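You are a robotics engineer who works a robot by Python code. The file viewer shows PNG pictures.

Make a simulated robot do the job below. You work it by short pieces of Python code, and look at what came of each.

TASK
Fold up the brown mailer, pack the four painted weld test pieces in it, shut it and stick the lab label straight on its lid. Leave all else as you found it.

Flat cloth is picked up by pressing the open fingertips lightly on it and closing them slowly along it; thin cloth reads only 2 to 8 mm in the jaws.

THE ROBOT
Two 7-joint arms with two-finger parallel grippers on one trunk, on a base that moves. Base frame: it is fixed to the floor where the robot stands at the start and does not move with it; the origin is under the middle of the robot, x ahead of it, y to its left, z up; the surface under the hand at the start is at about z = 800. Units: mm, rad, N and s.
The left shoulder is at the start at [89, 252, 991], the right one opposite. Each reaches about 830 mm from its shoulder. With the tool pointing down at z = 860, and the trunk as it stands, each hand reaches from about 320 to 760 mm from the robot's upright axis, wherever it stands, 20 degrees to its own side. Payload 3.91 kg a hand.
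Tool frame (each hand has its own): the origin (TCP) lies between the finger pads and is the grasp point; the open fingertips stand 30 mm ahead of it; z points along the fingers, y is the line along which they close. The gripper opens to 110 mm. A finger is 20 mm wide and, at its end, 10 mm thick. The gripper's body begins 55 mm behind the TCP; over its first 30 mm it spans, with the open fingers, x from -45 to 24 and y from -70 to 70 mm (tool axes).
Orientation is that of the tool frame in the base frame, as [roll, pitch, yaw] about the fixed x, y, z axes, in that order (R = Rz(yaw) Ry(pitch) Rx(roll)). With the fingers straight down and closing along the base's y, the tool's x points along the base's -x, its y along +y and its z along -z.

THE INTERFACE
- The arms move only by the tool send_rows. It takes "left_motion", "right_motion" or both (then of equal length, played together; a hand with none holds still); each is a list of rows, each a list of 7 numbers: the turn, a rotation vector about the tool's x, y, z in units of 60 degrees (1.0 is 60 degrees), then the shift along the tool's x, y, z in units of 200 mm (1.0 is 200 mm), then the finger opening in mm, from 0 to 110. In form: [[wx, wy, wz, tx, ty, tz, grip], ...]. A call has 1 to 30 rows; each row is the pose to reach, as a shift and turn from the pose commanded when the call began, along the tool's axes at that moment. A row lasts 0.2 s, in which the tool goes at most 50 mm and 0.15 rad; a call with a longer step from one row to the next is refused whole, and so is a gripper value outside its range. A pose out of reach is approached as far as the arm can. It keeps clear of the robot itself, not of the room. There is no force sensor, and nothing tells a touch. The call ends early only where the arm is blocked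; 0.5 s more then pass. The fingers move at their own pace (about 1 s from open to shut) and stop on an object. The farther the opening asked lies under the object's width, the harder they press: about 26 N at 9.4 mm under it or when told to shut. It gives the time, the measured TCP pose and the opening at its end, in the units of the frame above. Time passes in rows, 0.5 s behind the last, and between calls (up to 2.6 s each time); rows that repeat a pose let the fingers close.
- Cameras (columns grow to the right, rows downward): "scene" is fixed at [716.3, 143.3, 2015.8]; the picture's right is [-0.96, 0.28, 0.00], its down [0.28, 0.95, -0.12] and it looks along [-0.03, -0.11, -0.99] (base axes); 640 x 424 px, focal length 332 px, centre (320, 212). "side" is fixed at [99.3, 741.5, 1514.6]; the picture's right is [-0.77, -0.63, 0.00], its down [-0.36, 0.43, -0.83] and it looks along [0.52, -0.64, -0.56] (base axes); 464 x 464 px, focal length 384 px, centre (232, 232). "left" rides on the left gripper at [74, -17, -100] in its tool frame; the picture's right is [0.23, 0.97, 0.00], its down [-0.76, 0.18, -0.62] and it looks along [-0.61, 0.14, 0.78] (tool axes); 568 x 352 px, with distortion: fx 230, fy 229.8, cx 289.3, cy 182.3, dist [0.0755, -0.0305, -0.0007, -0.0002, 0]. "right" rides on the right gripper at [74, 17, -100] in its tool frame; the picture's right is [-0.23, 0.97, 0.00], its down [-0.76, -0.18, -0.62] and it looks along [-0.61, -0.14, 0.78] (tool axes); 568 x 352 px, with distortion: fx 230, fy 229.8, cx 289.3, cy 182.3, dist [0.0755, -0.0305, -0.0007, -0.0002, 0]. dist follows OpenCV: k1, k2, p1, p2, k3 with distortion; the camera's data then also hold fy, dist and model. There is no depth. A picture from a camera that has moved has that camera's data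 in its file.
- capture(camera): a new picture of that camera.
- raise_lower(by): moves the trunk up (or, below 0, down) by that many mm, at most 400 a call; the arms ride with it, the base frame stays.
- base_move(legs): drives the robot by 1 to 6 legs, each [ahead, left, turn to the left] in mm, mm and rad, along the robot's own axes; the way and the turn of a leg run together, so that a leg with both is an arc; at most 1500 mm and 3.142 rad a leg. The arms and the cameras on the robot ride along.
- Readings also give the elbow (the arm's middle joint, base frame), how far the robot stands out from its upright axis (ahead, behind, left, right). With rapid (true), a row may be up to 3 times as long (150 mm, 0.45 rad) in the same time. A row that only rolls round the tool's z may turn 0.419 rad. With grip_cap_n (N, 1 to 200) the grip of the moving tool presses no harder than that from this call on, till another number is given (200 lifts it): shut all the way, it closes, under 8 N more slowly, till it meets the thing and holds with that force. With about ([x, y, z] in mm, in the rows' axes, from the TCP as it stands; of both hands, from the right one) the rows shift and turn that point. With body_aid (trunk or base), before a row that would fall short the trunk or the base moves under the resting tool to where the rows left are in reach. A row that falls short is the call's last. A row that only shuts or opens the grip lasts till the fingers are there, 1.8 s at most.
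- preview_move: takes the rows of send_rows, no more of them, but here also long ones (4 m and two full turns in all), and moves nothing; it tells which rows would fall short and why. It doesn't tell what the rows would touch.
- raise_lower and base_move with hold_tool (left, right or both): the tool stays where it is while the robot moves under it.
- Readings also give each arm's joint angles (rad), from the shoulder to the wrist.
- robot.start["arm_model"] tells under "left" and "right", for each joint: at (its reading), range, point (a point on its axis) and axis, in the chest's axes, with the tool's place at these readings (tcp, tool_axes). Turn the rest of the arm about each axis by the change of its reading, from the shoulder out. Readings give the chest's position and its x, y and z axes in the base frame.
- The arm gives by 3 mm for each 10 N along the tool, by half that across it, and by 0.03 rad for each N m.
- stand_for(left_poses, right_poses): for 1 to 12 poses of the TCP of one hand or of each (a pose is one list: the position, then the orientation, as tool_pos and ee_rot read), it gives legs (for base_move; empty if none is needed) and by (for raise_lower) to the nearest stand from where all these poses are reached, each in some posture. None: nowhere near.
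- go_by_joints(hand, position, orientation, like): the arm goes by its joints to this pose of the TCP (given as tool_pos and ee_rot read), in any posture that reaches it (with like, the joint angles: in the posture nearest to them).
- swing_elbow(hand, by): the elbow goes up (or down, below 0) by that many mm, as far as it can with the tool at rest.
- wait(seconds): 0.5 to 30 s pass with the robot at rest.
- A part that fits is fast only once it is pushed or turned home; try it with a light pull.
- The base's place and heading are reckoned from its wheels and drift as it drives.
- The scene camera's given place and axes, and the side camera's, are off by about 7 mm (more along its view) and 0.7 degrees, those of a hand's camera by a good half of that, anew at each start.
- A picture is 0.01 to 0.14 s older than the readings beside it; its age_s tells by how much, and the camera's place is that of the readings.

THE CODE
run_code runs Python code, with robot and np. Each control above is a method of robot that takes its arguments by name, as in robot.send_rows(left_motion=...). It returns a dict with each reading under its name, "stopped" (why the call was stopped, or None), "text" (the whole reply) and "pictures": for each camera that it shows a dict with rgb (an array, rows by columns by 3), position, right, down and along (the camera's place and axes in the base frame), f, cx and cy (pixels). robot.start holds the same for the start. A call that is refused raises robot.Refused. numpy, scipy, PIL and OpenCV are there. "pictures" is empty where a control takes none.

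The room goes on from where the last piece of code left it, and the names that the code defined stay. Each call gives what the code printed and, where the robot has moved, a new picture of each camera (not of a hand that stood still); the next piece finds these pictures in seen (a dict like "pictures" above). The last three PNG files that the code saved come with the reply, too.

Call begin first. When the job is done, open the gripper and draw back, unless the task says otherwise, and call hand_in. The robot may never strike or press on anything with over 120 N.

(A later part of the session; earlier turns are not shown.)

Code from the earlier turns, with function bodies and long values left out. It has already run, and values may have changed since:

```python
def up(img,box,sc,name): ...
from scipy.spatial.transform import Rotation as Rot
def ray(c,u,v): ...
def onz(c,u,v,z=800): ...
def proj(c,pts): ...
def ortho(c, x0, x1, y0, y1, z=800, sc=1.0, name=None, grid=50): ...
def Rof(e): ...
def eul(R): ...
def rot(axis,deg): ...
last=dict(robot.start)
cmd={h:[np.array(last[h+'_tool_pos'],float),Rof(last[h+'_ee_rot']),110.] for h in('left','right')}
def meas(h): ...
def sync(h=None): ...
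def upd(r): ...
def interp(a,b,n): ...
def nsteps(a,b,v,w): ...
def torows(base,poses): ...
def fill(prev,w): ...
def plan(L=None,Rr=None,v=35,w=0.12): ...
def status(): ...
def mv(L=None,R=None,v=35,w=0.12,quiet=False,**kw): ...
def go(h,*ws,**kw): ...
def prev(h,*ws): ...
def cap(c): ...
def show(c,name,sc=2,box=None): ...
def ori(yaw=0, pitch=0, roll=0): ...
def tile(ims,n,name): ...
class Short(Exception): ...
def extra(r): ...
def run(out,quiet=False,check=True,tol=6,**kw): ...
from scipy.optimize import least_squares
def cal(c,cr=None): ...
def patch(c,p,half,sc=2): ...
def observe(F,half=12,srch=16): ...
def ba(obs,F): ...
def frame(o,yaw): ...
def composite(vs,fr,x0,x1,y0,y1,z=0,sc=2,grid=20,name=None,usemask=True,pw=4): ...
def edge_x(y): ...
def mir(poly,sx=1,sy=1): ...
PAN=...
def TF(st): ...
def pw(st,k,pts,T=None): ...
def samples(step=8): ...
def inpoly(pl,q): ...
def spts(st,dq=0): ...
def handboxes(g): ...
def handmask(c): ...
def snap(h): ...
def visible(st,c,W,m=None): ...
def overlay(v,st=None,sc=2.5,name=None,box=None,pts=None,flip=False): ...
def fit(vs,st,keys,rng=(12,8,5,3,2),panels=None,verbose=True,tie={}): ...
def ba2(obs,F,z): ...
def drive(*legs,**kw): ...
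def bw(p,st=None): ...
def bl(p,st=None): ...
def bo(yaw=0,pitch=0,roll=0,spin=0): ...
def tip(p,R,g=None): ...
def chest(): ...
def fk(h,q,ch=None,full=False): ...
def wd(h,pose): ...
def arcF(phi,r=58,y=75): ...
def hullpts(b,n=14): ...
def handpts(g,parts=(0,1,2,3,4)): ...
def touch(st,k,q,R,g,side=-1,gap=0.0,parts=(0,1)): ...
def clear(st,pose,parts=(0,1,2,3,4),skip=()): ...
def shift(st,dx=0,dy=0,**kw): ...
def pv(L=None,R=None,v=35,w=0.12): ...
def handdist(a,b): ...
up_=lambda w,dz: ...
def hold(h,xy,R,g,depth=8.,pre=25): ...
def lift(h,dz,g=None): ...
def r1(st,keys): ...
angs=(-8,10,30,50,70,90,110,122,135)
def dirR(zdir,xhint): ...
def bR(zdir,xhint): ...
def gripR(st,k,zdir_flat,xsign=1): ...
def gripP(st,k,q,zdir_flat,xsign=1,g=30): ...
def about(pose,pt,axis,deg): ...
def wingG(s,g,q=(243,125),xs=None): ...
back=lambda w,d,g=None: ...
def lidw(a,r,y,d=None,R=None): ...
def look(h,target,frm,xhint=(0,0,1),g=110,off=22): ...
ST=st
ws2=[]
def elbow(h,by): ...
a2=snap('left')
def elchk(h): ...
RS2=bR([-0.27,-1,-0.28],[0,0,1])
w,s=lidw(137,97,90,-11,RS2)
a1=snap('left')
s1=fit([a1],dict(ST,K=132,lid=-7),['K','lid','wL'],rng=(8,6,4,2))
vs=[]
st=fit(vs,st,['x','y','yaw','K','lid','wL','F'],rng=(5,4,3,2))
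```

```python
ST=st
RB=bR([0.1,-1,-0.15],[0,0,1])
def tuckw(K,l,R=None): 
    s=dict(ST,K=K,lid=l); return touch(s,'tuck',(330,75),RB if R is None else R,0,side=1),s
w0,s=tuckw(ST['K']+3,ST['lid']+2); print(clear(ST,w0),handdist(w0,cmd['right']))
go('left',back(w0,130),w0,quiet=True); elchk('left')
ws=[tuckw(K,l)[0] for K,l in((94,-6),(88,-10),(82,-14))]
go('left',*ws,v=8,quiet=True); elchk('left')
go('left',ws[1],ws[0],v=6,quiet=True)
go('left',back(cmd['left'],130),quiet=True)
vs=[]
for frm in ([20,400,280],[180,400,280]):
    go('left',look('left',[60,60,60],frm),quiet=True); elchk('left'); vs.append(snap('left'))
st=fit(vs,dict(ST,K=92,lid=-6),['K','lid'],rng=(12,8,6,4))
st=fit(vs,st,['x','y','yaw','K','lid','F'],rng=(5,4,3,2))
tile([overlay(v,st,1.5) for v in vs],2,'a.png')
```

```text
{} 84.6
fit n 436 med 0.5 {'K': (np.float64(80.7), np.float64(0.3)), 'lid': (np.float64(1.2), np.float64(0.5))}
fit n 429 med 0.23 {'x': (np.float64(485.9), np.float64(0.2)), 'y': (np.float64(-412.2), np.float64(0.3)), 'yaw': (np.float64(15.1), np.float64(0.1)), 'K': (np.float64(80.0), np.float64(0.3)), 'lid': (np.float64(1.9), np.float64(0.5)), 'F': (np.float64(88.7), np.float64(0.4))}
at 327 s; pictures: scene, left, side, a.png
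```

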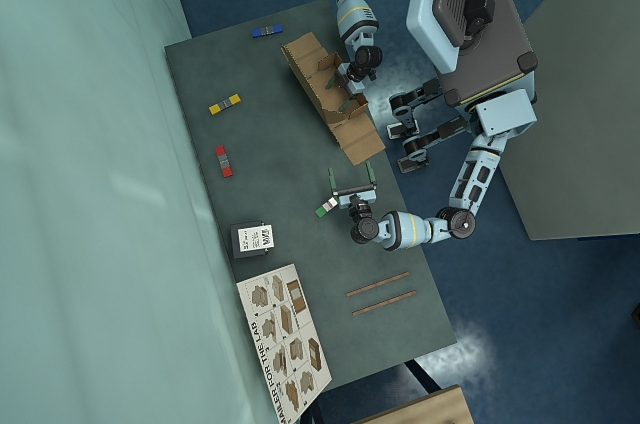

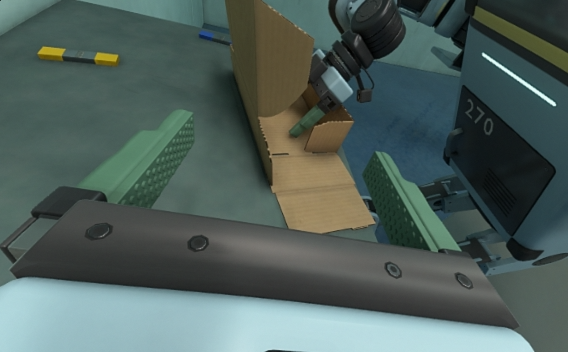

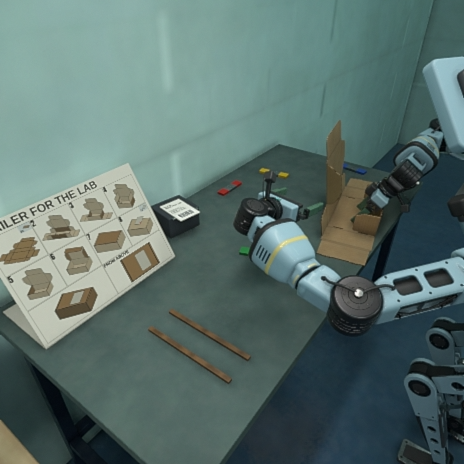

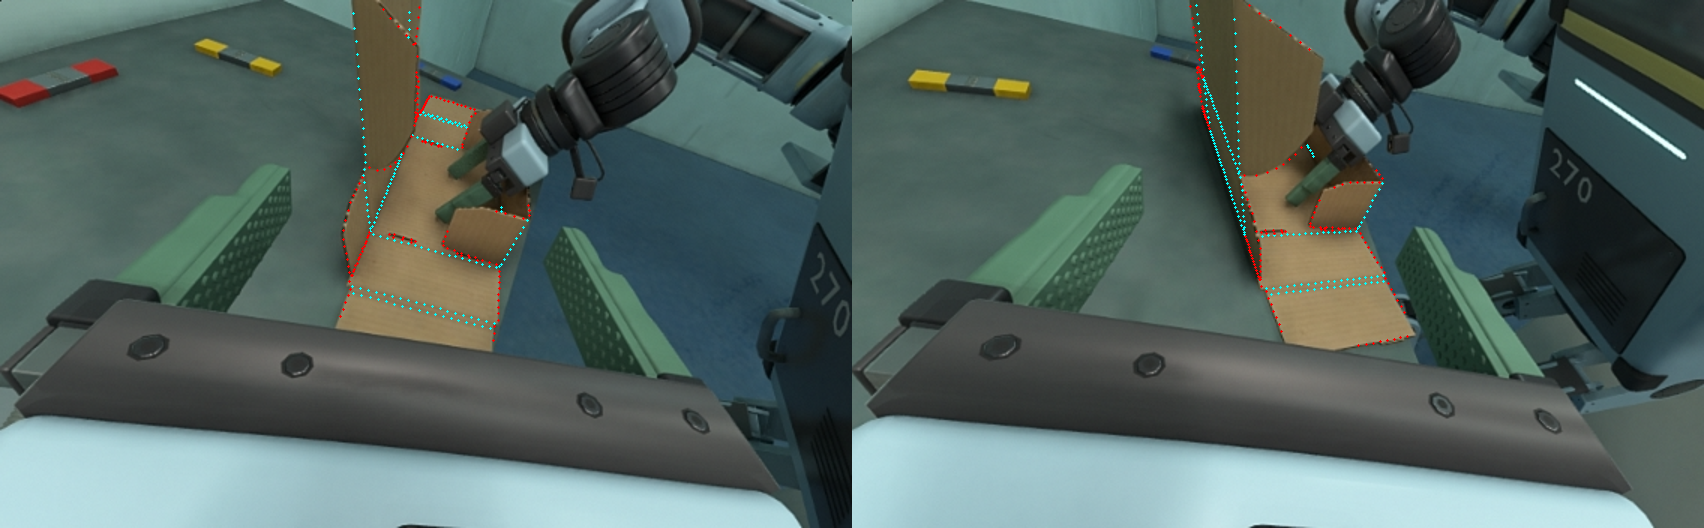

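```python
ST=st
from scipy.spatial import cKDTree, ConvexHull
GRID={}
for k,(a,b,c_,poly) in PAN.items():
    pl=np.array(poly,float); lo,hi=pl.min(0),pl.max(0)
    g=np.stack(np.meshgrid(np.arange(lo[0],hi[0],6),np.arange(lo[1],hi[1],6)),-1).reshape(-1,2); g=g[inpoly(pl,g)]
    e=np.concatenate([p+(q-p)*np.linspace(0,1,max(2,int(np.linalg.norm(q-p)/3)))[:,None] for p,q in zip(pl,np.roll(pl,-1,0))]); GRID[k]=np.r_[g,e]
def box_(x0,x1,y0,y1,z0,z1): return np.array([[x,y,z] for x in(x0,x1) for y in(y0,y1) for z in(z0,z1)],float)
def cyl_(r,z0,z1): return np.array([[r*np.cos(a),r*np.sin(a),z] for a in np.arange(12)*np.pi/6 for z in(z0,z1)])
_H={}
def hulls(g,h):
    key=(round(g),h)
    if key not in _H:
        cy=-17 if h=='left' else 17
        bs=handboxes(g)[:2]+[box_(-22,24,-max(70,g/2+26),max(70,g/2+26),-100,-55),box_(-45,0,-35,35,-105,-55),cyl_(42,-150,-100),cyl_(58,-245,-150),box_(55,95,cy-20,cy+20,-135,-90),box_(30,85,cy-20,cy+20,-160,-115)]
        _H[key]=[(b,ConvexHull(b).equations) for b in bs]
    return _H[key]
def gaps(st,pose,h='left',skip=(),lim=15,fingers_skip=()):
    p,R,g=pose; T=TF(st); out={}
    for k in PAN:
        if k in skip: continue
        l=(pw(st,k,GRID[k],T)-p)@R
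        d=min((l@e[:,:3].T+e[:,3]).max(1).min() for i,(b,e) in enumerate(hulls(g,h)) if not(i<2 and k in fingers_skip))-1.5
        if d<lim: out[k]=round(float(d),1)
    V=np.concatenate([b for b,e in hulls(g,h)])@R.T+p; on=V[:,0]>edge_x(V[:,1])-10
    if on.any() and V[on,2].min()-800<lim: out['table']=round(float(V[on,2].min()-800),1)
    return out
RH=bo(0,12)
lift('right',25); go('right',tip([0,-30,22],RH,90),quiet=True,w=0.06); hold('right',(0,-30),RH,90,depth=8,pre=16)
angs=(-10,10,30,50,70,90,110,122,135)
res=[]
for yaw in(-130,-115,-100):
  for tilt in(35,42,48):
    for spin in(-60,-30,0):
        R=bo(yaw,tilt,0,spin); m=99
        for a in angs[::2]:
            s=dict(ST,K=89,eKL=a); w=touch(s,'eKL',(77.5+24,115+50),R,0)
            m=min([m]+list(gaps(s,w,fingers_skip=['eKL'],lim=99).values()))
        res.append((m,yaw,tilt,spin))
print(sorted(res)[::-1][:8])
```

```text
left: p=[537.1 -61.3 993. ] err=[2.071 1.95  0.824] rerr=[ 0.2 -0.   0. ] gap=110.1 q=[1.868, 0.983, -1.019, 1.335, 2.693, -1.429, 1.833] el=[254.1, 177.6, 961.4]
 right: p=[ 487.  -439.1  858.8] err=[-0.731  3.667  5.956] rerr=[ 0.3 -0.5  0.3] gap=90.1 q=[2.313, 0.572, -1.621, 1.92, -1.658, 1.447, -2.051] el=[350.7, -743.1, 1045.0]
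Traceback (most recent call last):
  File "code58", line 30, in <module>
    lift('right',25); go('right',tip([0,-30,22],RH,90),quiet=True,w=0.06); hold('right',(0,-30),RH,90,depth=8,pre=16)
                      ~~^^^^^^^^^^^^^^^^^^^^^^^^^^^^^^^^^^^^^^^^^^^^^^^^^
  File "code3", line 53, in go
    def go(h,*ws,**kw): return mv(L=list(ws),**kw) if h=='left' else mv(R=list(ws),**kw)
                                                                     ~~^^^^^^^^^^^^^^^^^
  File "code3", line 52, in mv
    def mv(L=None,R=None,v=35,w=0.12,quiet=False,**kw): return run(plan(L,R,v,w),quiet,**kw)
                                                               ~~~^^^^^^^^^^^^^^^^^^^^^^^^^^
  File "code9", line 23, in run
    raise Short(f"stopped={r['stopped']} at chunk {i}/{N}")
Short: stopped=None at chunk 0/7
at 330 s; pictures: scene, right, side
```

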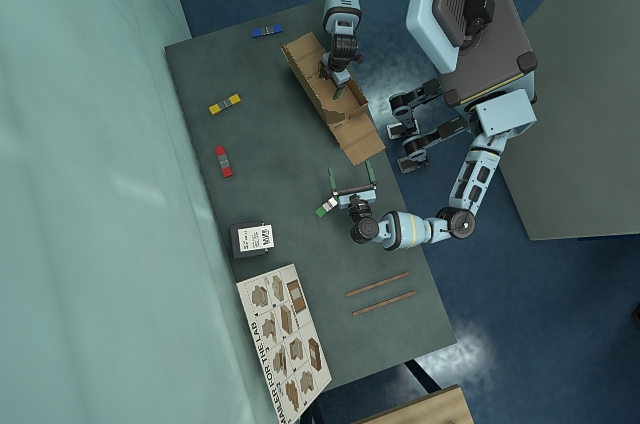

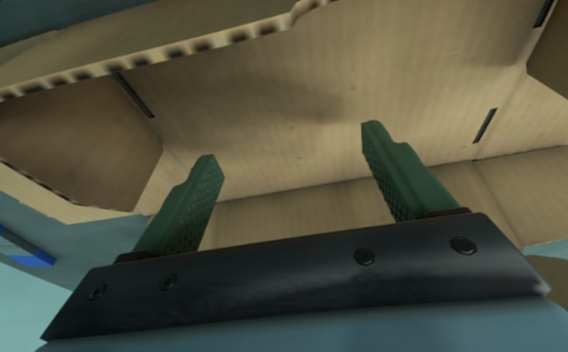

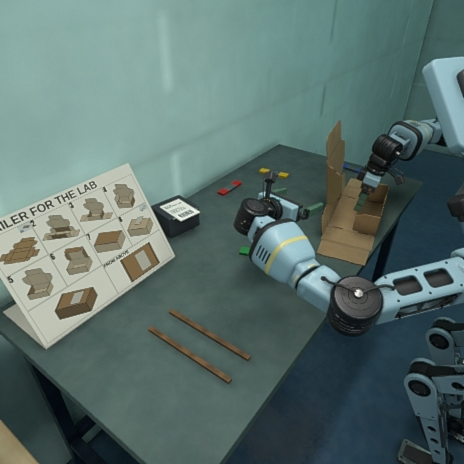

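```python
upd(robot.wait(seconds=1)); print(meas('right')[0]-cmd['right'][0])
def run(out,quiet=False,check=True,tol=6,**kw):
    N=len(next(iter(out.values()))); i=0; r=None
    if check:
        idx=sorted(set(np.linspace(0,N-1,min(N,30)).round().astype(int).tolist()))
        pr=robot.preview_move(**{h+'_motion':torows(cmd[h],[out[h][k] for k in idx]) for h in out})
        if 'every row is in reach' not in pr['text'] or 'short' in pr['text']:
            raise Short(f'preview of {N} rows ({len(idx)} shown): '+pr['text'])
    isbad=lambda:any(np.linalg.norm(meas(h)[0]-cmd[h][0])>tol or Rot.from_matrix(meas(h)[1].T@cmd[h][1]).magnitude()>0.06 for h in out)
    while i<N:
        a={h+'_motion':torows(cmd[h],out[h][i:i+30]) for h in out}
        r=upd(robot.send_rows(**a,**kw))
        for h in out: cmd[h]=[x.copy() if hasattr(x,'copy') else x for x in out[h][min(N,i+30)-1]]
        ex=extra(r); sh=any(('short' in e or 'out of reach' in e) for e in ex)
        if ex: print('EXTRA:',ex)
        if not r['stopped'] and not sh and isbad(): upd(robot.wait(seconds=1))
        if r['stopped'] or sh or isbad():
            status()
            if r['stopped'] or sh:
                for h in out: sync(h)
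            raise Short(f"stopped={r['stopped']} at chunk {i}/{N}")
        for h in out: elchk(h)
        i+=30
    if not quiet: status()
    return r
hold('right',(0,-30),RH,90,depth=8,pre=16)
angs=(-10,10,30,50,70,90,110,122,135)
res=[]
for yaw in(-130,-115,-100):
  for tilt in(35,42,48):
    for spin in(-60,-30,0):
        R=bo(yaw,tilt,0,spin); m=99
        for a in angs[::2]:
            s=dict(ST,K=89,eKL=a); w=touch(s,'eKL',(77.5+24,115+50),R,0)
            m=min([m]+list(gaps(s,w,fingers_skip=['eKL'],lim=99).values()))
        res.append((m,yaw,tilt,spin))
print(sorted(res)[::-1][:8])
```

```text
[-0.731  3.467  5.856]
hold err [0.269 2.467 8.176]
[(-7.0, -130, 48, 0), (-9.2, -130, 48, -30), (-11.0, -115, 48, 0), (-11.4, -115, 48, -30), (-13.3, -100, 48, 0), (-13.4, -100, 48, -30), (-13.7, -130, 42, 0), (-14.0, -130, 42, -30)]
at 334 s; pictures: scene, right, side
```

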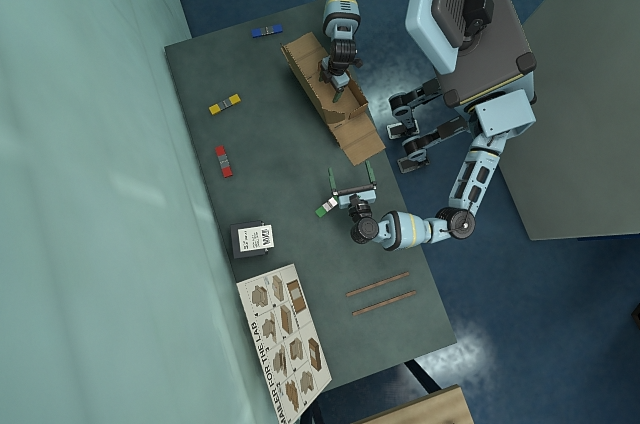

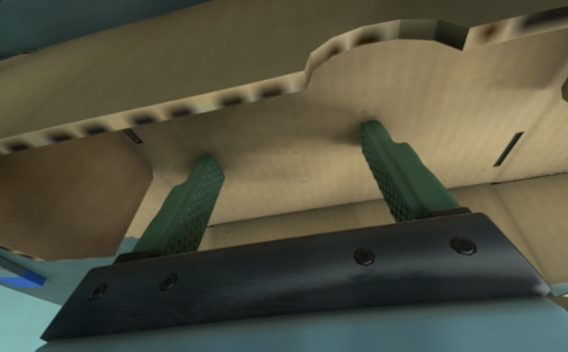

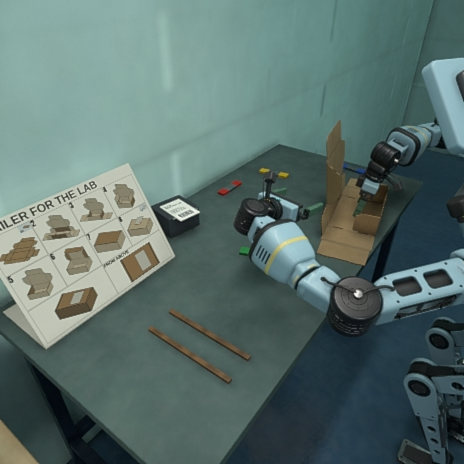

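```python
res=[]
for yaw in(-125,-110,-95):
  for tilt in(55,62,68):
    for spin in(160,180,200):
        R=bo(yaw,tilt,0,spin); m=(99,'')
        for a in angs[::2]:
            s=dict(ST,K=89,eKL=a); w=touch(s,'eKL',(77.5+28,115+50),R,0)
            m=min([m]+[(v,k+str(a)) for k,v in gaps(s,w,fingers_skip=['eKL'],lim=99).items()])
        res.append((m,yaw,tilt,spin))
print(sorted(res)[::-1][:8])
```

```text
[((12.3, 'K135'), -110, 68, 180), ((11.8, 'wL135'), -95, 68, 180), ((10.3, 'sL30'), -95, 62, 160), ((10.1, 'wL135'), -110, 62, 180), ((9.2, 'K135'), -110, 62, 160), ((8.0, 'wL135'), -95, 55, 160), ((6.7, 'wL135'), -110, 62, 200), ((6.3, 'sL110'), -110, 68, 160)]
at 334 s; pictures: none, as the robot has not moved
```

```python
def gbj(h,w,like=None):
    kw={} if like is None else {'like':[float(x) for x in like]}
    r=upd(robot.go_by_joints(hand=h,position=[float(x) for x in w[0]],orientation=[float(x) for x in eul(w[1])],**kw))
    print(r['stopped'],extra(r)); 
    if np.linalg.norm(meas(h)[0]-w[0])<4: cmd[h][0]=np.array(w[0],float); cmd[h][1]=np.array(w[1])
    else: sync(h)
    print(h,last[h+'_joint angles'],last[h+'_elbow'],meas(h)[0]-w[0])
RE=bo(-105,65,0,178)
w=tip([60,400,200],RE,0)
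go('left',w,quiet=True); q=np.array(last['left_joint angles']); print(q)
gbj('left',w,[q[0]+0.3,q[1]-0.1,q[2]-0.3,q[3],q[4]-np.pi+0.3,-q[5],q[6]-np.pi])
ws=[touch(dict(ST,K=(80 if a<0 else 88),eKL=a),'eKL',(77.5+28,115+50),RE,0) for a in angs]
print([bl(w[0]+30*RE[:,2]).round() for w in ws],handdist(ws[-1],cmd['right']))
pv(L=[tip([125,260,80],RE,0),back(ws[0],40)]+ws)
```

```text
[ 1.829  1.337 -0.888  1.63   2.583 -1.496  2.021]
None []
left [1.852, 1.349, -0.922, 1.641, -0.545, 1.491, -1.127] [152.9, 233.2, 998.2] [ 0.784 -1.32   0.221]
[array([108., 161.,  23.]), array([ 82., 166.,  28.]), array([ 64., 164.,  29.]), array([ 46., 155.,  29.]), array([ 34., 138.,  30.]), array([ 29., 123.,  30.]), array([ 28., 108.,  30.]), array([30., 98., 30.]), array([34., 88., 30.])] 58.5
19 every row is in reach
at 340 s; pictures: scene, left, side
```

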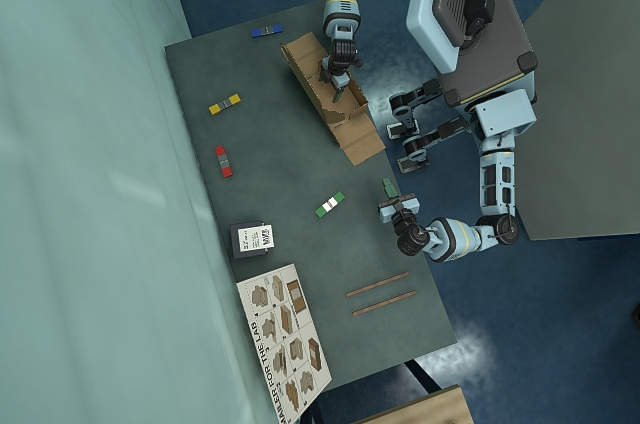

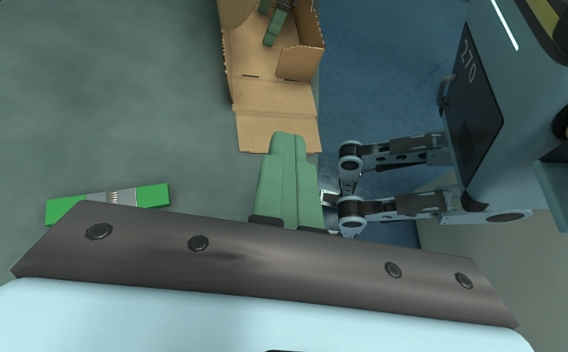

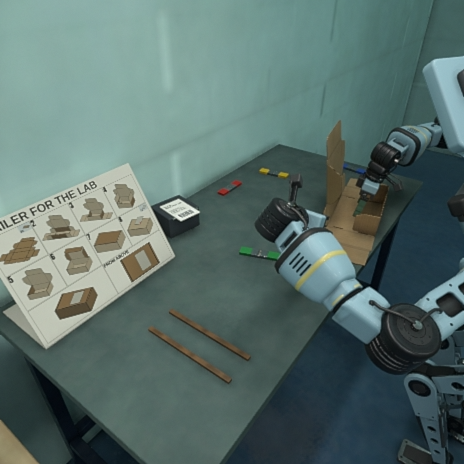

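```python
nud=[touch(dict(ST,K=k,lid=l),'lid',(77.5+98,92),RE,0) for k,l in((72,0),(84,3),(94,5),(100,6))]
print([gaps(dict(ST,K=k),w,fingers_skip=['lid','wL','K']) for w,k in zip(nud,(80,84,94,100))])
go('left',tip([130,260,150],RE,0),back(nud[0],50),quiet=True)
go('left',nud[0],v=15,quiet=True)
go('left',*nud[1:3],v=6,quiet=True); go('left',nud[1],nud[0],v=5,quiet=True)
go('left',back(nud[0],110),tip([150,260,150],RE,0),quiet=True)
a2=snap('left'); st=fit([a2],dict(ST,K=88),['K','lid'],rng=(12,8,6,4,2)); st=fit([a2],st,['x','y','yaw','K','lid'],rng=(4,3,2))
overlay(a2,st,1.5,'a.png'); print(last['left_elbow'])
```

```text
[{}, {}, {}, {}]
fit n 159 med 0.25 {'K': (np.float64(96.4), np.float64(0.4)), 'lid': (np.float64(0.5), np.float64(0.7))}
fit n 161 med 0.19 {'x': (np.float64(484.7), np.float64(0.2)), 'y': (np.float64(-410.1), np.float64(0.3)), 'yaw': (np.float64(15.3), np.float64(0.1)), 'K': (np.float64(94.9), np.float64(0.4)), 'lid': (np.float64(0.9), np.float64(0.8))}
[277.7, 159.8, 964.1]
at 350 s; pictures: scene, left, side, a.png
```

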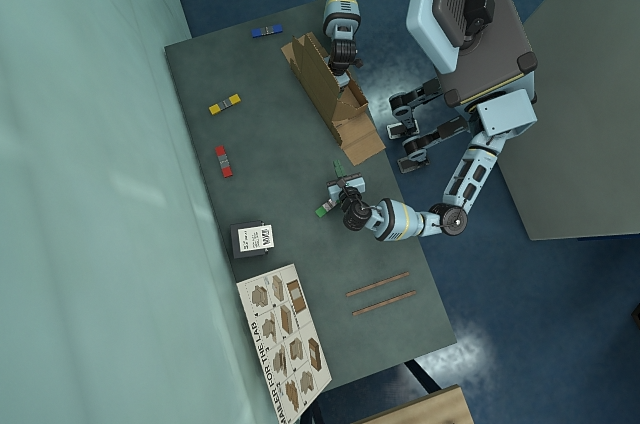

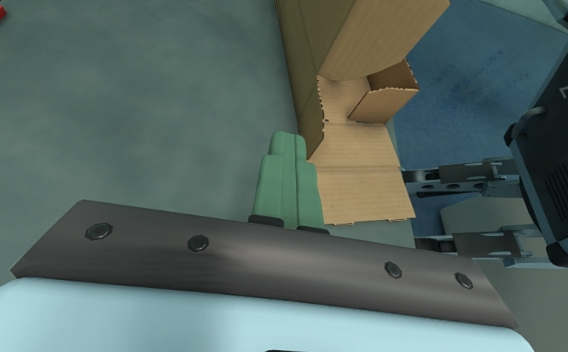

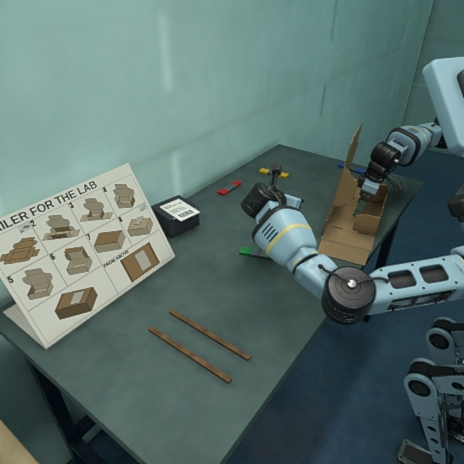

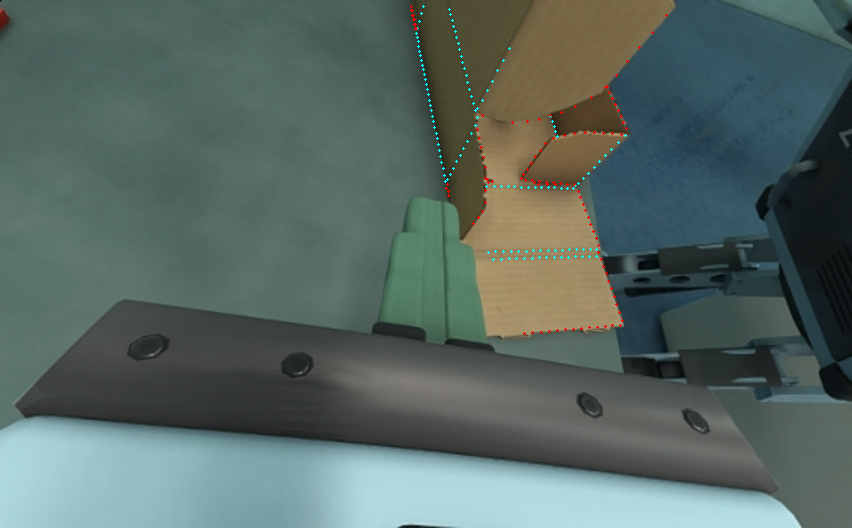

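```python
ST=st
angs=(-14,10,30,50,70,90,110,122,134)
ws=[touch(dict(ST,K=(95 if a<25 else 92),eKL=a),'eKL',(77.5+28,115+50),RE,0) for a in angs]
print([gaps(dict(ST,K=93,eKL=a),w,fingers_skip=['eKL']) for w,a in zip(ws,angs)])
go('left',tip([112,230,70],RE,0),ws[0],v=20,quiet=True)
go('left',*ws[1:],v=8,quiet=True)
a1=snap('left'); s1=fit([a1],dict(ST,K=92,eKL=132),['K','lid','eKL'],rng=(8,6,4,2))
go('left',ws[7],ws[6],ws[5],ws[4],v=5,quiet=True)
go('left',back(ws[4],90),tip([30,260,140],RE,0),quiet=True)
a2=snap('left'); b2=snap('right'); st=fit([a2,b2],dict(ST,K=91,eKL=93),['K','lid','eKL'],rng=(12,8,6,4,2)); st=fit([a2,b2],st,['x','y','yaw','K','lid','eKL','F','eFL'],rng=(4,3,2))
tile([overlay(a1,s1,1.5),overlay(a2,st,1.5)],2,'a.png')
```

```text
[{}, {'sL': 13.5}, {'sL': 12.6}, {'sL': 11.9}, {'sL': 12.0, 'iL': 14.6}, {'base': 11.6, 'sL': 11.6, 'rL': 14.1, 'iL': 14.1}, {'base': 11.8, 'sL': 13.9, 'rL': 15.0}, {'base': 12.0, 'sL': 14.1}, {'base': 11.8, 'K': 12.9, 'sL': 14.5}]
fit n 9 med 0.23 {'K': (np.float64(85.7), np.float64(2.0)), 'lid': (np.float64(13.5), np.float64(2.7)), 'eKL': (np.float64(132.0), np.float64(20.0))}
fit n 63 med 0.36 {'K': (np.float64(98.9), np.float64(0.4)), 'lid': (np.float64(-6.4), np.float64(1.7)), 'eKL': (np.float64(93.7), np.float64(0.5))}
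fit n 69 med 0.29 {'x': (np.float64(481.6), np.float64(0.3)), 'y': (np.float64(-409.7), np.float64(0.5)), 'yaw': (np.float64(14.3), np.float64(0.2)), 'K': (np.float64(98.2), np.float64(0.6)), 'lid': (np.float64(-6.3), np.float64(1.9)), 'eKL': (np.float64(95.0), np.float64(0.5)), 'F': (np.float64(91.0), np.float64(0.3)), 'eFL': (np.float64(93.1), np.float64(1.1))}
at 361 s; pictures: scene, left, side, a.png
```

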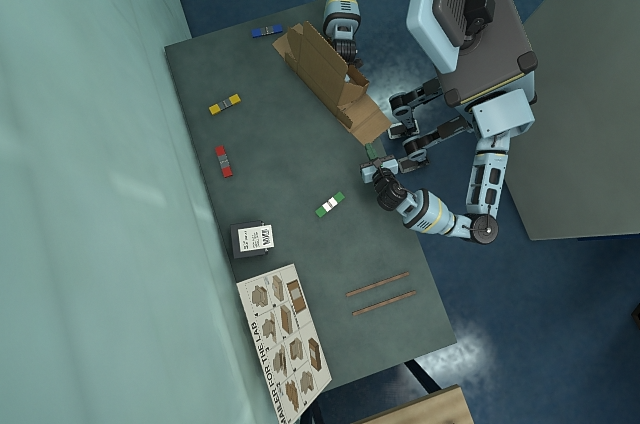

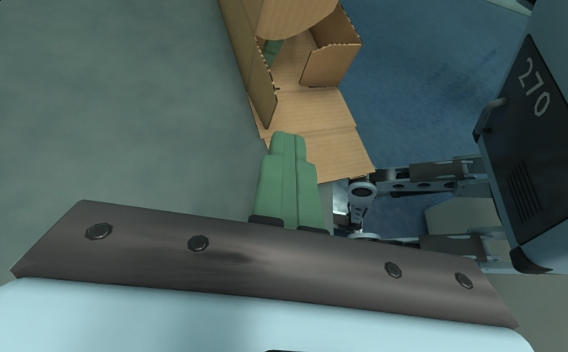

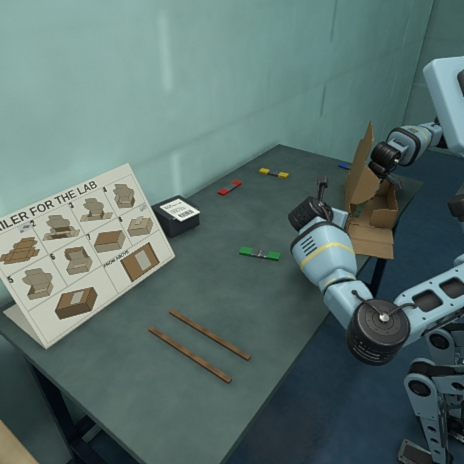

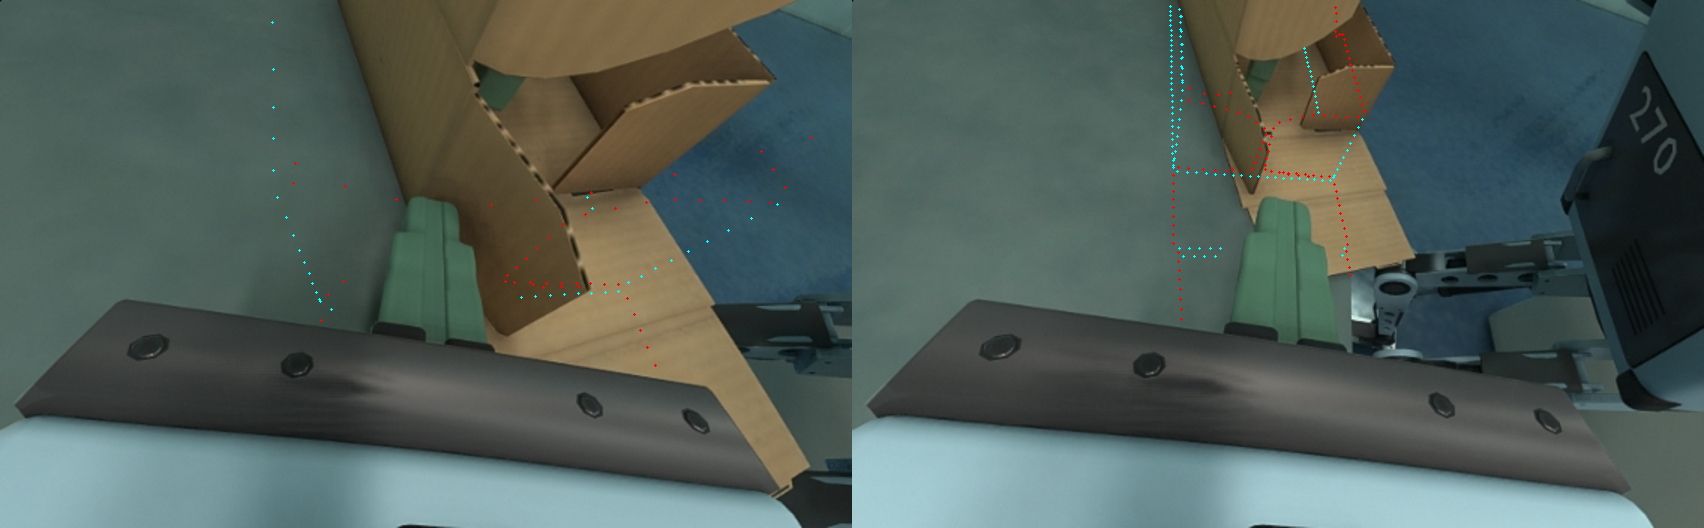

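```python
def tri(obs):
    A=np.zeros((3,3)); b=np.zeros(3)
    for v,(u,w) in obs:
        o,d=ray(cal(v),u,w); M=np.eye(3)-np.outer(d,d); A+=M; b+=M@o
    return np.linalg.solve(A,b)
def fitpts(st,keys,obs):
    def f(x):
        s=dict(st,**dict(zip(keys,x))); return np.concatenate([proj(cal(v),pw(s,k,q))-uv for v,k,q,uv in obs]+[(x-[st[k] for k in keys])*0.01])
    s=least_squares(f,[st[k] for k in keys]); out=dict(st,**dict(zip(keys,s.x))); print(r1(out,keys),np.abs(s.fun).max().round(1)); return out
st=fitpts(dict(ST,eKL=12),['x','y','yaw'],[(a2,'base',(-77.5,118),(339,88)),(a2,'iL',(-71,277),(374,168)),(a2,'sL',(77.5,196),(261,138))])
st=fit([a2],st,['x','y','yaw','K','lid','eKL','F','eFL'],rng=(8,6,4,3,2))
print(bl(meas('right')[0]+30*meas('right')[1][:,2],st),meas('right')[0]-cmd['right'][0],gaps(st,cmd['right'],'right'))
tile([overlay(a2,st,1.5),overlay(b2,st,1.5)],2,'a.png')
```

```text
{'x': 472.4, 'y': -468.3, 'yaw': 25.1} 1.8
fit n 148 med 0.03 {'x': (np.float64(472.8), np.float64(0.3)), 'y': (np.float64(-465.2), np.float64(0.4)), 'yaw': (np.float64(25.3), np.float64(0.1)), 'K': (np.float64(95.8), np.float64(0.8)), 'lid': (np.float64(0.7), np.float64(1.6)), 'eKL': (np.float64(7.6), np.float64(0.7)), 'F': (np.float64(86.9), np.float64(0.4)), 'eFL': (np.float64(93.3), np.float64(0.8))}
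[31.663 14.643  3.023] [1.169 2.667 7.376] {'base': -6.1, 'F': 13.7, 'K': 11.0, 'lid': 5.1, 'tuck': 11.3, 'table': -5.0}
at 361 s; pictures: a.png
```

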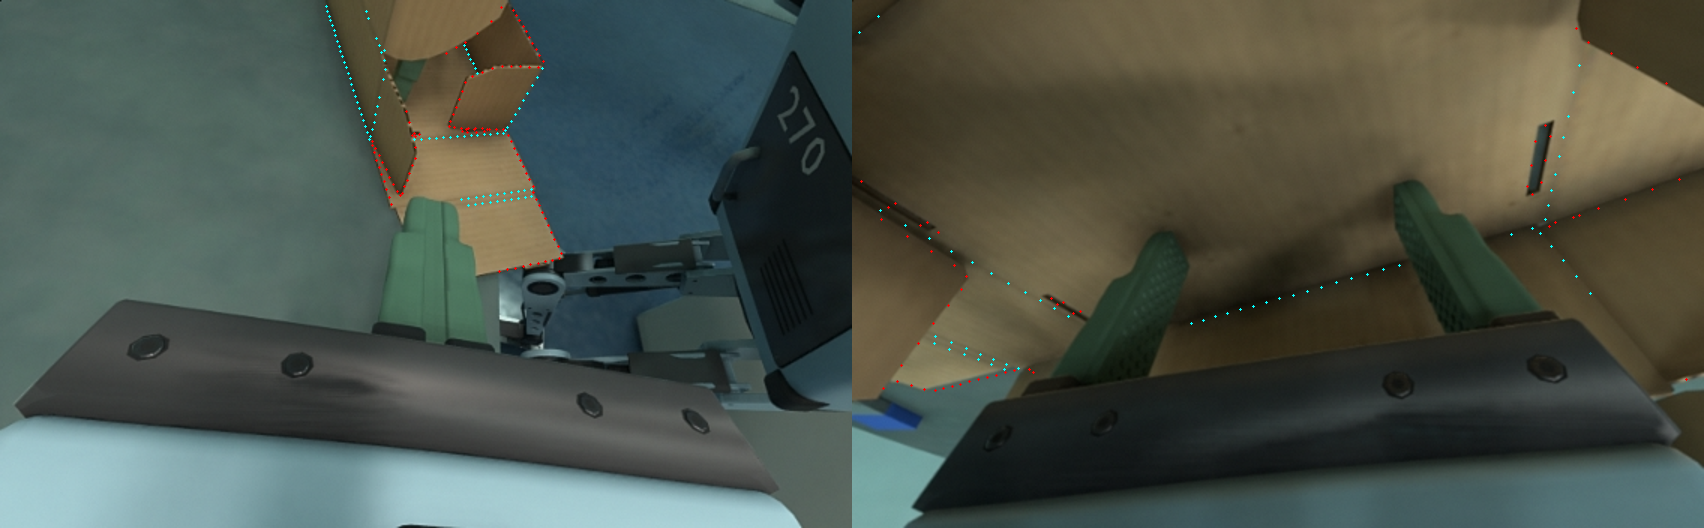

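```python
ST=dict(st,wL=52,eKL=7)
RH=bo(-5,12)
lift('right',22); go('right',tip([-5,-30,22],RH,90),quiet=True,w=0.06,v=12,tol=9); hold('right',(-5,-30),RH,90,depth=9,pre=16)
def wingG(s,g,q=(243,128),dn=30,n='L'):
    sy=1 if n=='L' else -1
    for sg in(1,-1):
        P_=gripP(s,'w'+n,(q[0],q[1]*sy),(-np.sin(np.radians(dn)),-sy*np.cos(np.radians(dn))),sg,g)
        if P_[1][:,0]@TF(s)['lid'][0][:,0]>0: return P_
G=wingG(ST,36); print(gaps(ST,G),handdist(G,cmd['right']))
path=[dict(ST,K=k,lid=l,wL=w) for k,l,w in((91,-4,45),(86,-10,30),(85,-16,5),(85,-18,-15),(85,-18,-32))]
ws=[wingG(s,0) for s in path]; print([gaps(s,w,fingers_skip=['wL']) for s,w in zip(path,ws)])
pv(L=[(back(G,110)[0]+[0,60,0],bo(-70,62,0,180),36),back(G,80),G]+ws)
```

```text
left: p=[ 446.8 -124.   954.8] err=[1.739 0.151 0.621] rerr=[-0.1 -0.   0.2] gap=0.0 q=[1.744, 1.189, -0.958, 1.937, -0.744, 1.094, -0.97] el=[196.1, 215.9, 962.8]
 right: p=[ 475.7 -494.9  854.8] err=[0.415 1.694 7.956] rerr=[ 0.3 -0.6 -0. ] gap=89.9 q=[2.311, 0.752, -1.632, 2.03, -1.655, 1.419, -2.203] el=[321.3, -798.0, 1043.6]
Traceback (most recent call last):
  File "code28", line 3, in hold
    go(h,tip([*xy,pre],R,g),quiet=True);
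    ~~^^^^^^^^^^^^^^^^^^^^^^^^^^^^^^^^^
  File "code3", line 53, in go
    def go(h,*ws,**kw): return mv(L=list(ws),**kw) if h=='left' else mv(R=list(ws),**kw)
                                                                     ~~^^^^^^^^^^^^^^^^^
  File "code3", line 52, in mv
    def mv(L=None,R=None,v=35,w=0.12,quiet=False,**kw): return run(plan(L,R,v,w),quiet,**kw)
                                                               ~~~^^^^^^^^^^^^^^^^^^^^^^^^^^
  File "code59", line 22, in run
    raise Short(f"stopped={r['stopped']} at chunk {i}/{N}")
Short: stopped=None at chunk 0/1
at 365 s; pictures: scene, right, side
```

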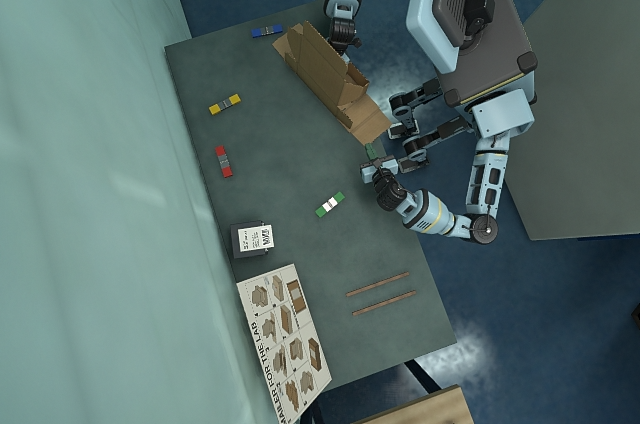

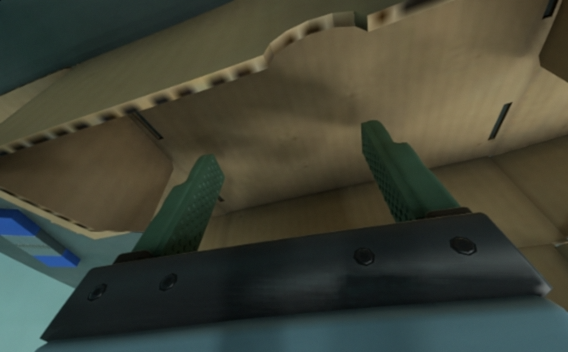

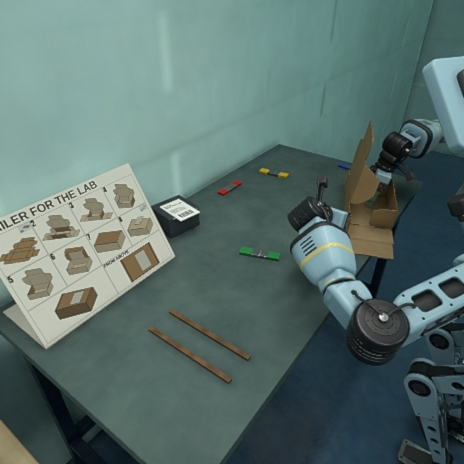

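```python
def resync(h):
    upd(robot.wait(seconds=0.6)); e=meas(h)[0]-cmd[h][0]
    if np.linalg.norm(e)>2.5: print('resync',h,e); sync(h)
def hold(h,xy,R,g,depth=8.,pre=20):
    go(h,tip([*xy,pre],R,g),quiet=True,tol=14); resync(h)
    w=tip([*xy,0],R,g); low=(handpts(g,(0,1))@R.T+w[0])[:,2].min()
    w=(w[0]+[0,0,803-low],R,g); go(h,up_(w,4),v=12,quiet=True); e0=meas(h)[0]-cmd[h][0]; go(h,up_(w,-depth),v=5,quiet=True,tol=depth+6)
    print('hold err before',e0,'after',meas(h)[0]-cmd[h][0])
hold('right',(-5,-30),RH,90,depth=8,pre=18)
def wingG(s,g,q=(243,128),dn=30,n='L'):
    sy=1 if n=='L' else -1
    for sg in(1,-1):
        P_=gripP(s,'w'+n,(q[0],q[1]*sy),(-np.sin(np.radians(dn)),-sy*np.cos(np.radians(dn))),sg,g)
        if P_[1][:,0]@TF(s)['lid'][0][:,0]>0: return P_
G=wingG(ST,36); print(gaps(ST,G),handdist(G,cmd['right']))
path=[dict(ST,K=k,lid=l,wL=w) for k,l,w in((91,-4,45),(86,-10,30),(85,-16,5),(85,-18,-15),(85,-18,-32))]
ws=[wingG(s,0) for s in path]; print([gaps(s,w,fingers_skip=['wL']) for s,w in zip(path,ws)])
pv(L=[(back(G,110)[0]+[0,60,0],bo(-70,62,0,180),36),back(G,80),G]+ws)
```

```text
resync right [-0.385  3.194  6.556]
hold err before [ 1.315 -0.406  1.576] after [ 2.015 -0.406  7.976]
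{'lid': 15.0} 66.8
[{'lid': 12.0}, {'lid': 12.0}, {'lid': 12.0}, {'lid': 12.0}, {'lid': 12.0}]
30 left hand would fall short: row 5, 6, 7, 8, 9, 10, 11, 12, 13, 14, 15, 16 (row 5: joint 4 at its end (1 is at the shoulder); short by 17.0 mm and 0.07 rad; another posture of the arm reaches the last pose; with body_aid the robot looks for a place from which the rows are in reach)
at 368 s; pictures: scene, right, side
```

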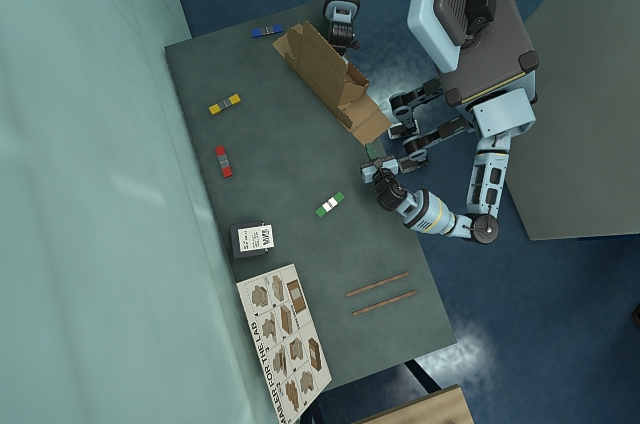

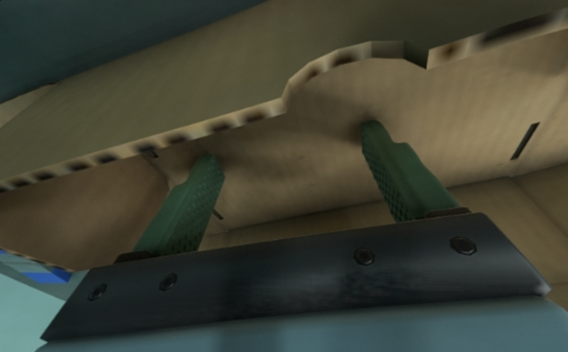

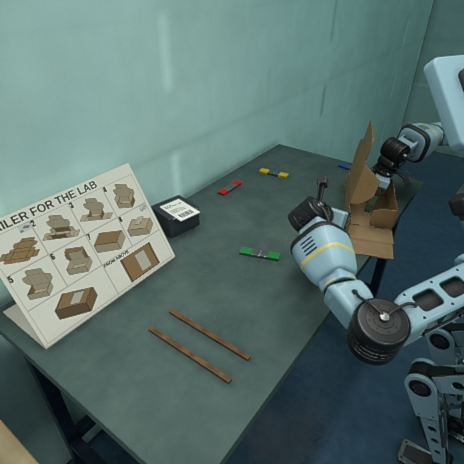

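```python
for dn in(40,50):
    G=wingG(ST,36,q=(245,135),dn=dn); ws=[wingG(s,0,q=(245,135),dn=dn) for s in path]
    pre=[(back(G,60)[0]+[20,90,20],G[1],36),back(G,60)]
    print(dn,[wd('left',w).round() for w in pre+[G]+ws],[gaps(ST,w) for w in pre+[G]],handdist(G,cmd['right']))
    pv(L=pre+[G]+ws)
```

```text
40 [np.float64(263.0), np.float64(296.0), np.float64(322.0), np.float64(339.0), np.float64(375.0), np.float64(438.0), np.float64(497.0), np.float64(550.0)] [{}, {}, {}] 71.1
30 left hand would fall short: row 9, 10, 11, 12, 13, 14, 15, 16, 17 (row 9: joint 4 at its end (1 is at the shoulder); short by 24.0 mm and 0.227 rad; another posture of the arm reaches the last pose; with body_aid the robot looks for a place from which the rows are in reach)
50 [np.float64(309.0), np.float64(335.0), np.float64(352.0), np.float64(373.0), np.float64(411.0), np.float64(467.0), np.float64(517.0), np.float64(561.0)] [{}, {}, {}] 67.4
30 left hand would fall short: row 11, 12, 13, 14, 15, 16, 17, 18 (row 11: the arm would meet the robot's body; short by 9.0 mm and 0.087 rad; another posture of the arm reaches the last pose; with body_aid the robot looks for a place from which the rows are in reach)
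at 368 s; pictures: scene, side
```

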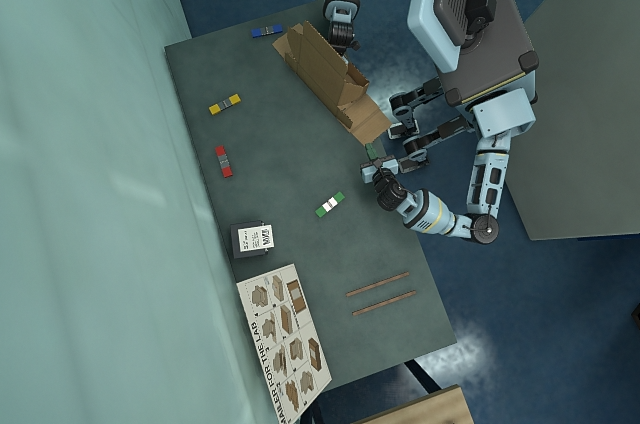

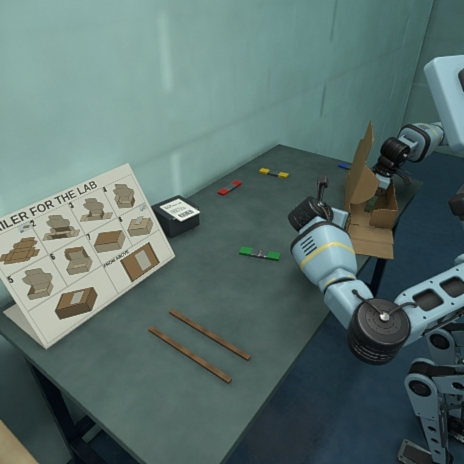

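```python
go('left',tip([40,380,220],RE,110),quiet=True)
lift('right',60); go('right',tip([-40,-10,130],bo(-10,10),36),quiet=True); resync('right')
a2=snap('left'); b2=snap('right')
ST=fit([a2,b2],ST,['x','y','yaw','K','lid','F'],rng=(6,4,3,2))
G=gripP(ST,'F',(-77.5-24,0),(1,0),1,36); print(gaps(ST,G,'right'))
go('right',back(G,85),quiet=True); go('right',G,v=15,quiet=True); go('right',(None,None,0),quiet=True); print(last['right_finger_gap'])
def carry(h,st,x,y,yaw,dz=0):
    o=np.array([st['x'],st['y'],0]); w=about(cmd[h],o,'z',yaw-st['yaw']); return (w[0]+[x-st['x'],y-st['y'],dz],w[1],w[2])
w=carry('right',ST,470,-400,2.8)
go('right',up_(cmd['right'],4),up_(w,4),v=12,w=0.05,quiet=True); go('right',w,v=5,quiet=True)
ST=dict(ST,x=470,y=-400,yaw=2.8)
go('right',(None,None,36),quiet=True); go('right',back(cmd['right'],90),quiet=True)
go('right',tip([-90,-40,170],bo(0,5),110),quiet=True)
drive([-45,-55,0])
go('left',look('left',[30,60,50],[60,420,300]),quiet=True)
a2=snap('left'); b2=snap('right')
ST=fit([a2,b2],ST,['x','y','yaw','K','lid','F','eKL'],rng=(10,6,4,3,2))
tile([overlay(a2,ST,1.5),overlay(b2,ST,1.5)],2,'a.png')
```

```text
fit n 431 med 0.24 {'x': (np.float64(471.4), np.float64(0.1)), 'y': (np.float64(-467.0), np.float64(0.1)), 'yaw': (np.float64(24.7), np.float64(0.0)), 'K': (np.float64(95.9), np.float64(0.3)), 'lid': (np.float64(0.8), np.float64(0.8)), 'F': (np.float64(87.8), np.float64(0.1))}
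{}
2.9
base [-72.6, -390.8, 0.0] None []
fit n 472 med 0.23 {'x': (np.float64(469.2), np.float64(0.1)), 'y': (np.float64(-399.0), np.float64(0.2)), 'yaw': (np.float64(3.0), np.float64(0.0)), 'K': (np.float64(91.4), np.float64(0.3)), 'lid': (np.float64(3.9), np.float64(0.6)), 'F': (np.float64(88.3), np.float64(0.2)), 'eKL': (np.float64(9.0), np.float64(0.4))}
at 388 s; pictures: scene, right, left, side, a.png
```

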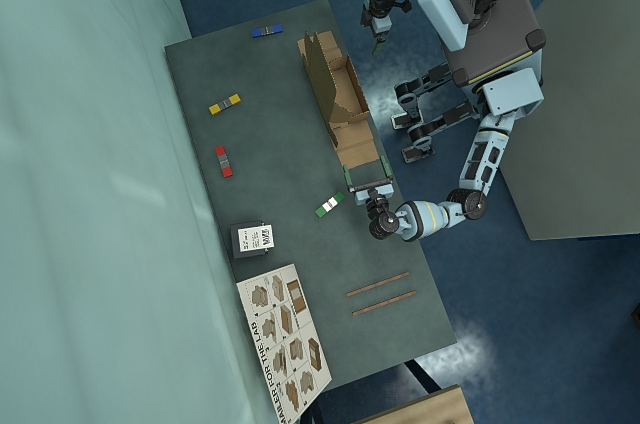

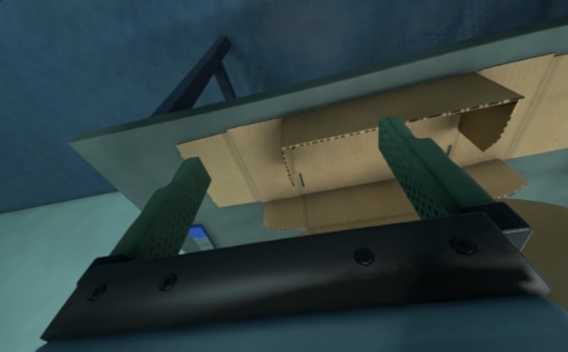

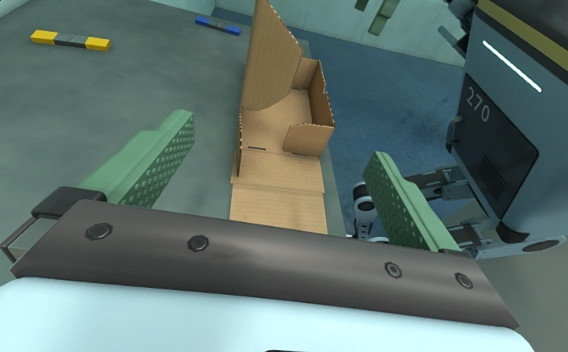

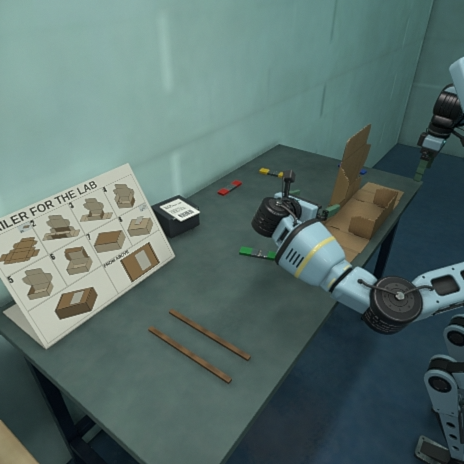

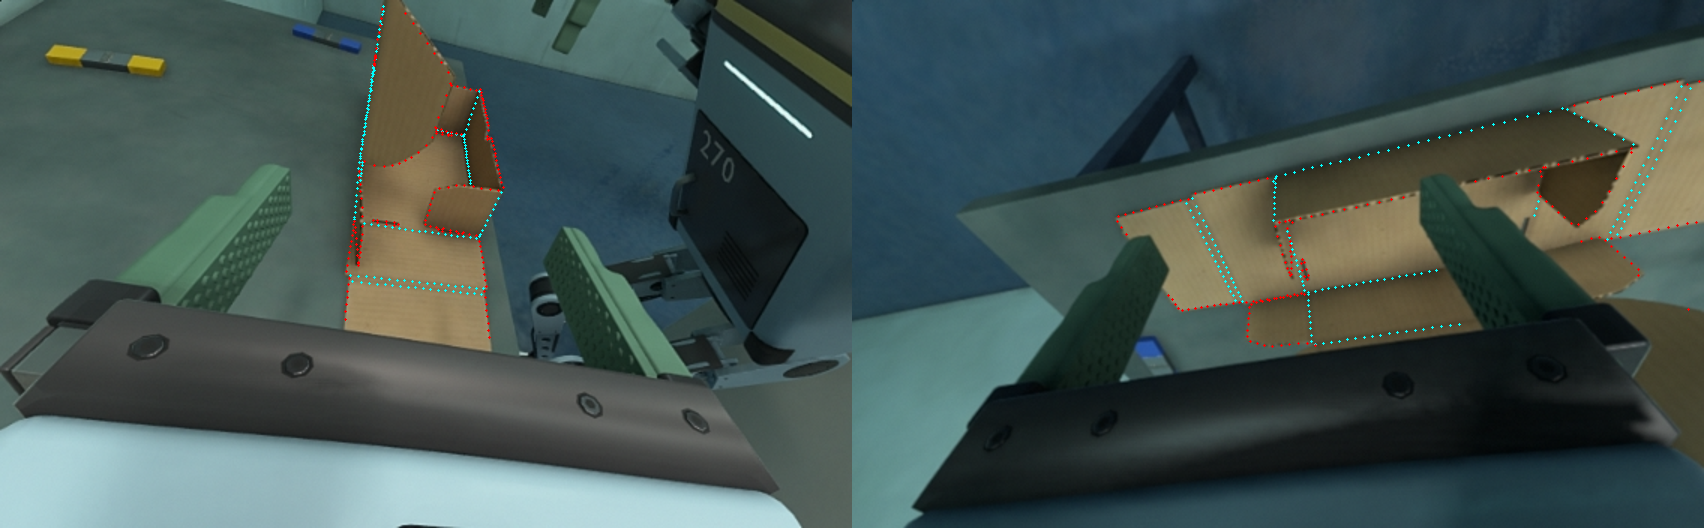

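```python
RH=bo(0,12)
go('right',tip([-15,-30,120],RH,90),quiet=True); hold('right',(-5,-30),RH,90)
path=[dict(ST,K=k,lid=l,wL=w) for k,l,w in((88,-4,45),(84,-10,30),(82,-15,5),(82,-17,-15),(82,-17,-30))]
dn=35
G=wingG(ST,36,q=(245,132),dn=dn); ws=[wingG(s,0,q=(245,132),dn=dn) for s in path]
pre=[(back(G,65)[0]+[30,70,20],G[1],36),back(G,65)]
print([wd('left',w).round() for w in pre+[G]+ws],[gaps(ST,w) for w in pre+[G]],handdist(G,cmd['right']))
pv(L=pre+[G]+ws)
```

```text
resync right [1.337 0.77  3.156]
hold err before [ 0.737 -1.63  -1.324] after [ 0.237 -0.13   8.076]
[np.float64(354.0), np.float64(312.0), np.float64(350.0), np.float64(416.0), np.float64(503.0), np.float64(607.0), np.float64(676.0), np.float64(719.0)] [{}, {}, {}] 70.1
29 left hand would fall short: row 25, 26, 27, 28, 29 (row 25: the arm is stretched; short by 4.0 mm and 0.052 rad; no clear posture reaches the last pose from here; it does with the base 200.0 mm ahead and 0.0 to the left; with body_aid the robot looks for a place from which the rows are in reach)
at 394 s; pictures: scene, right, side
```

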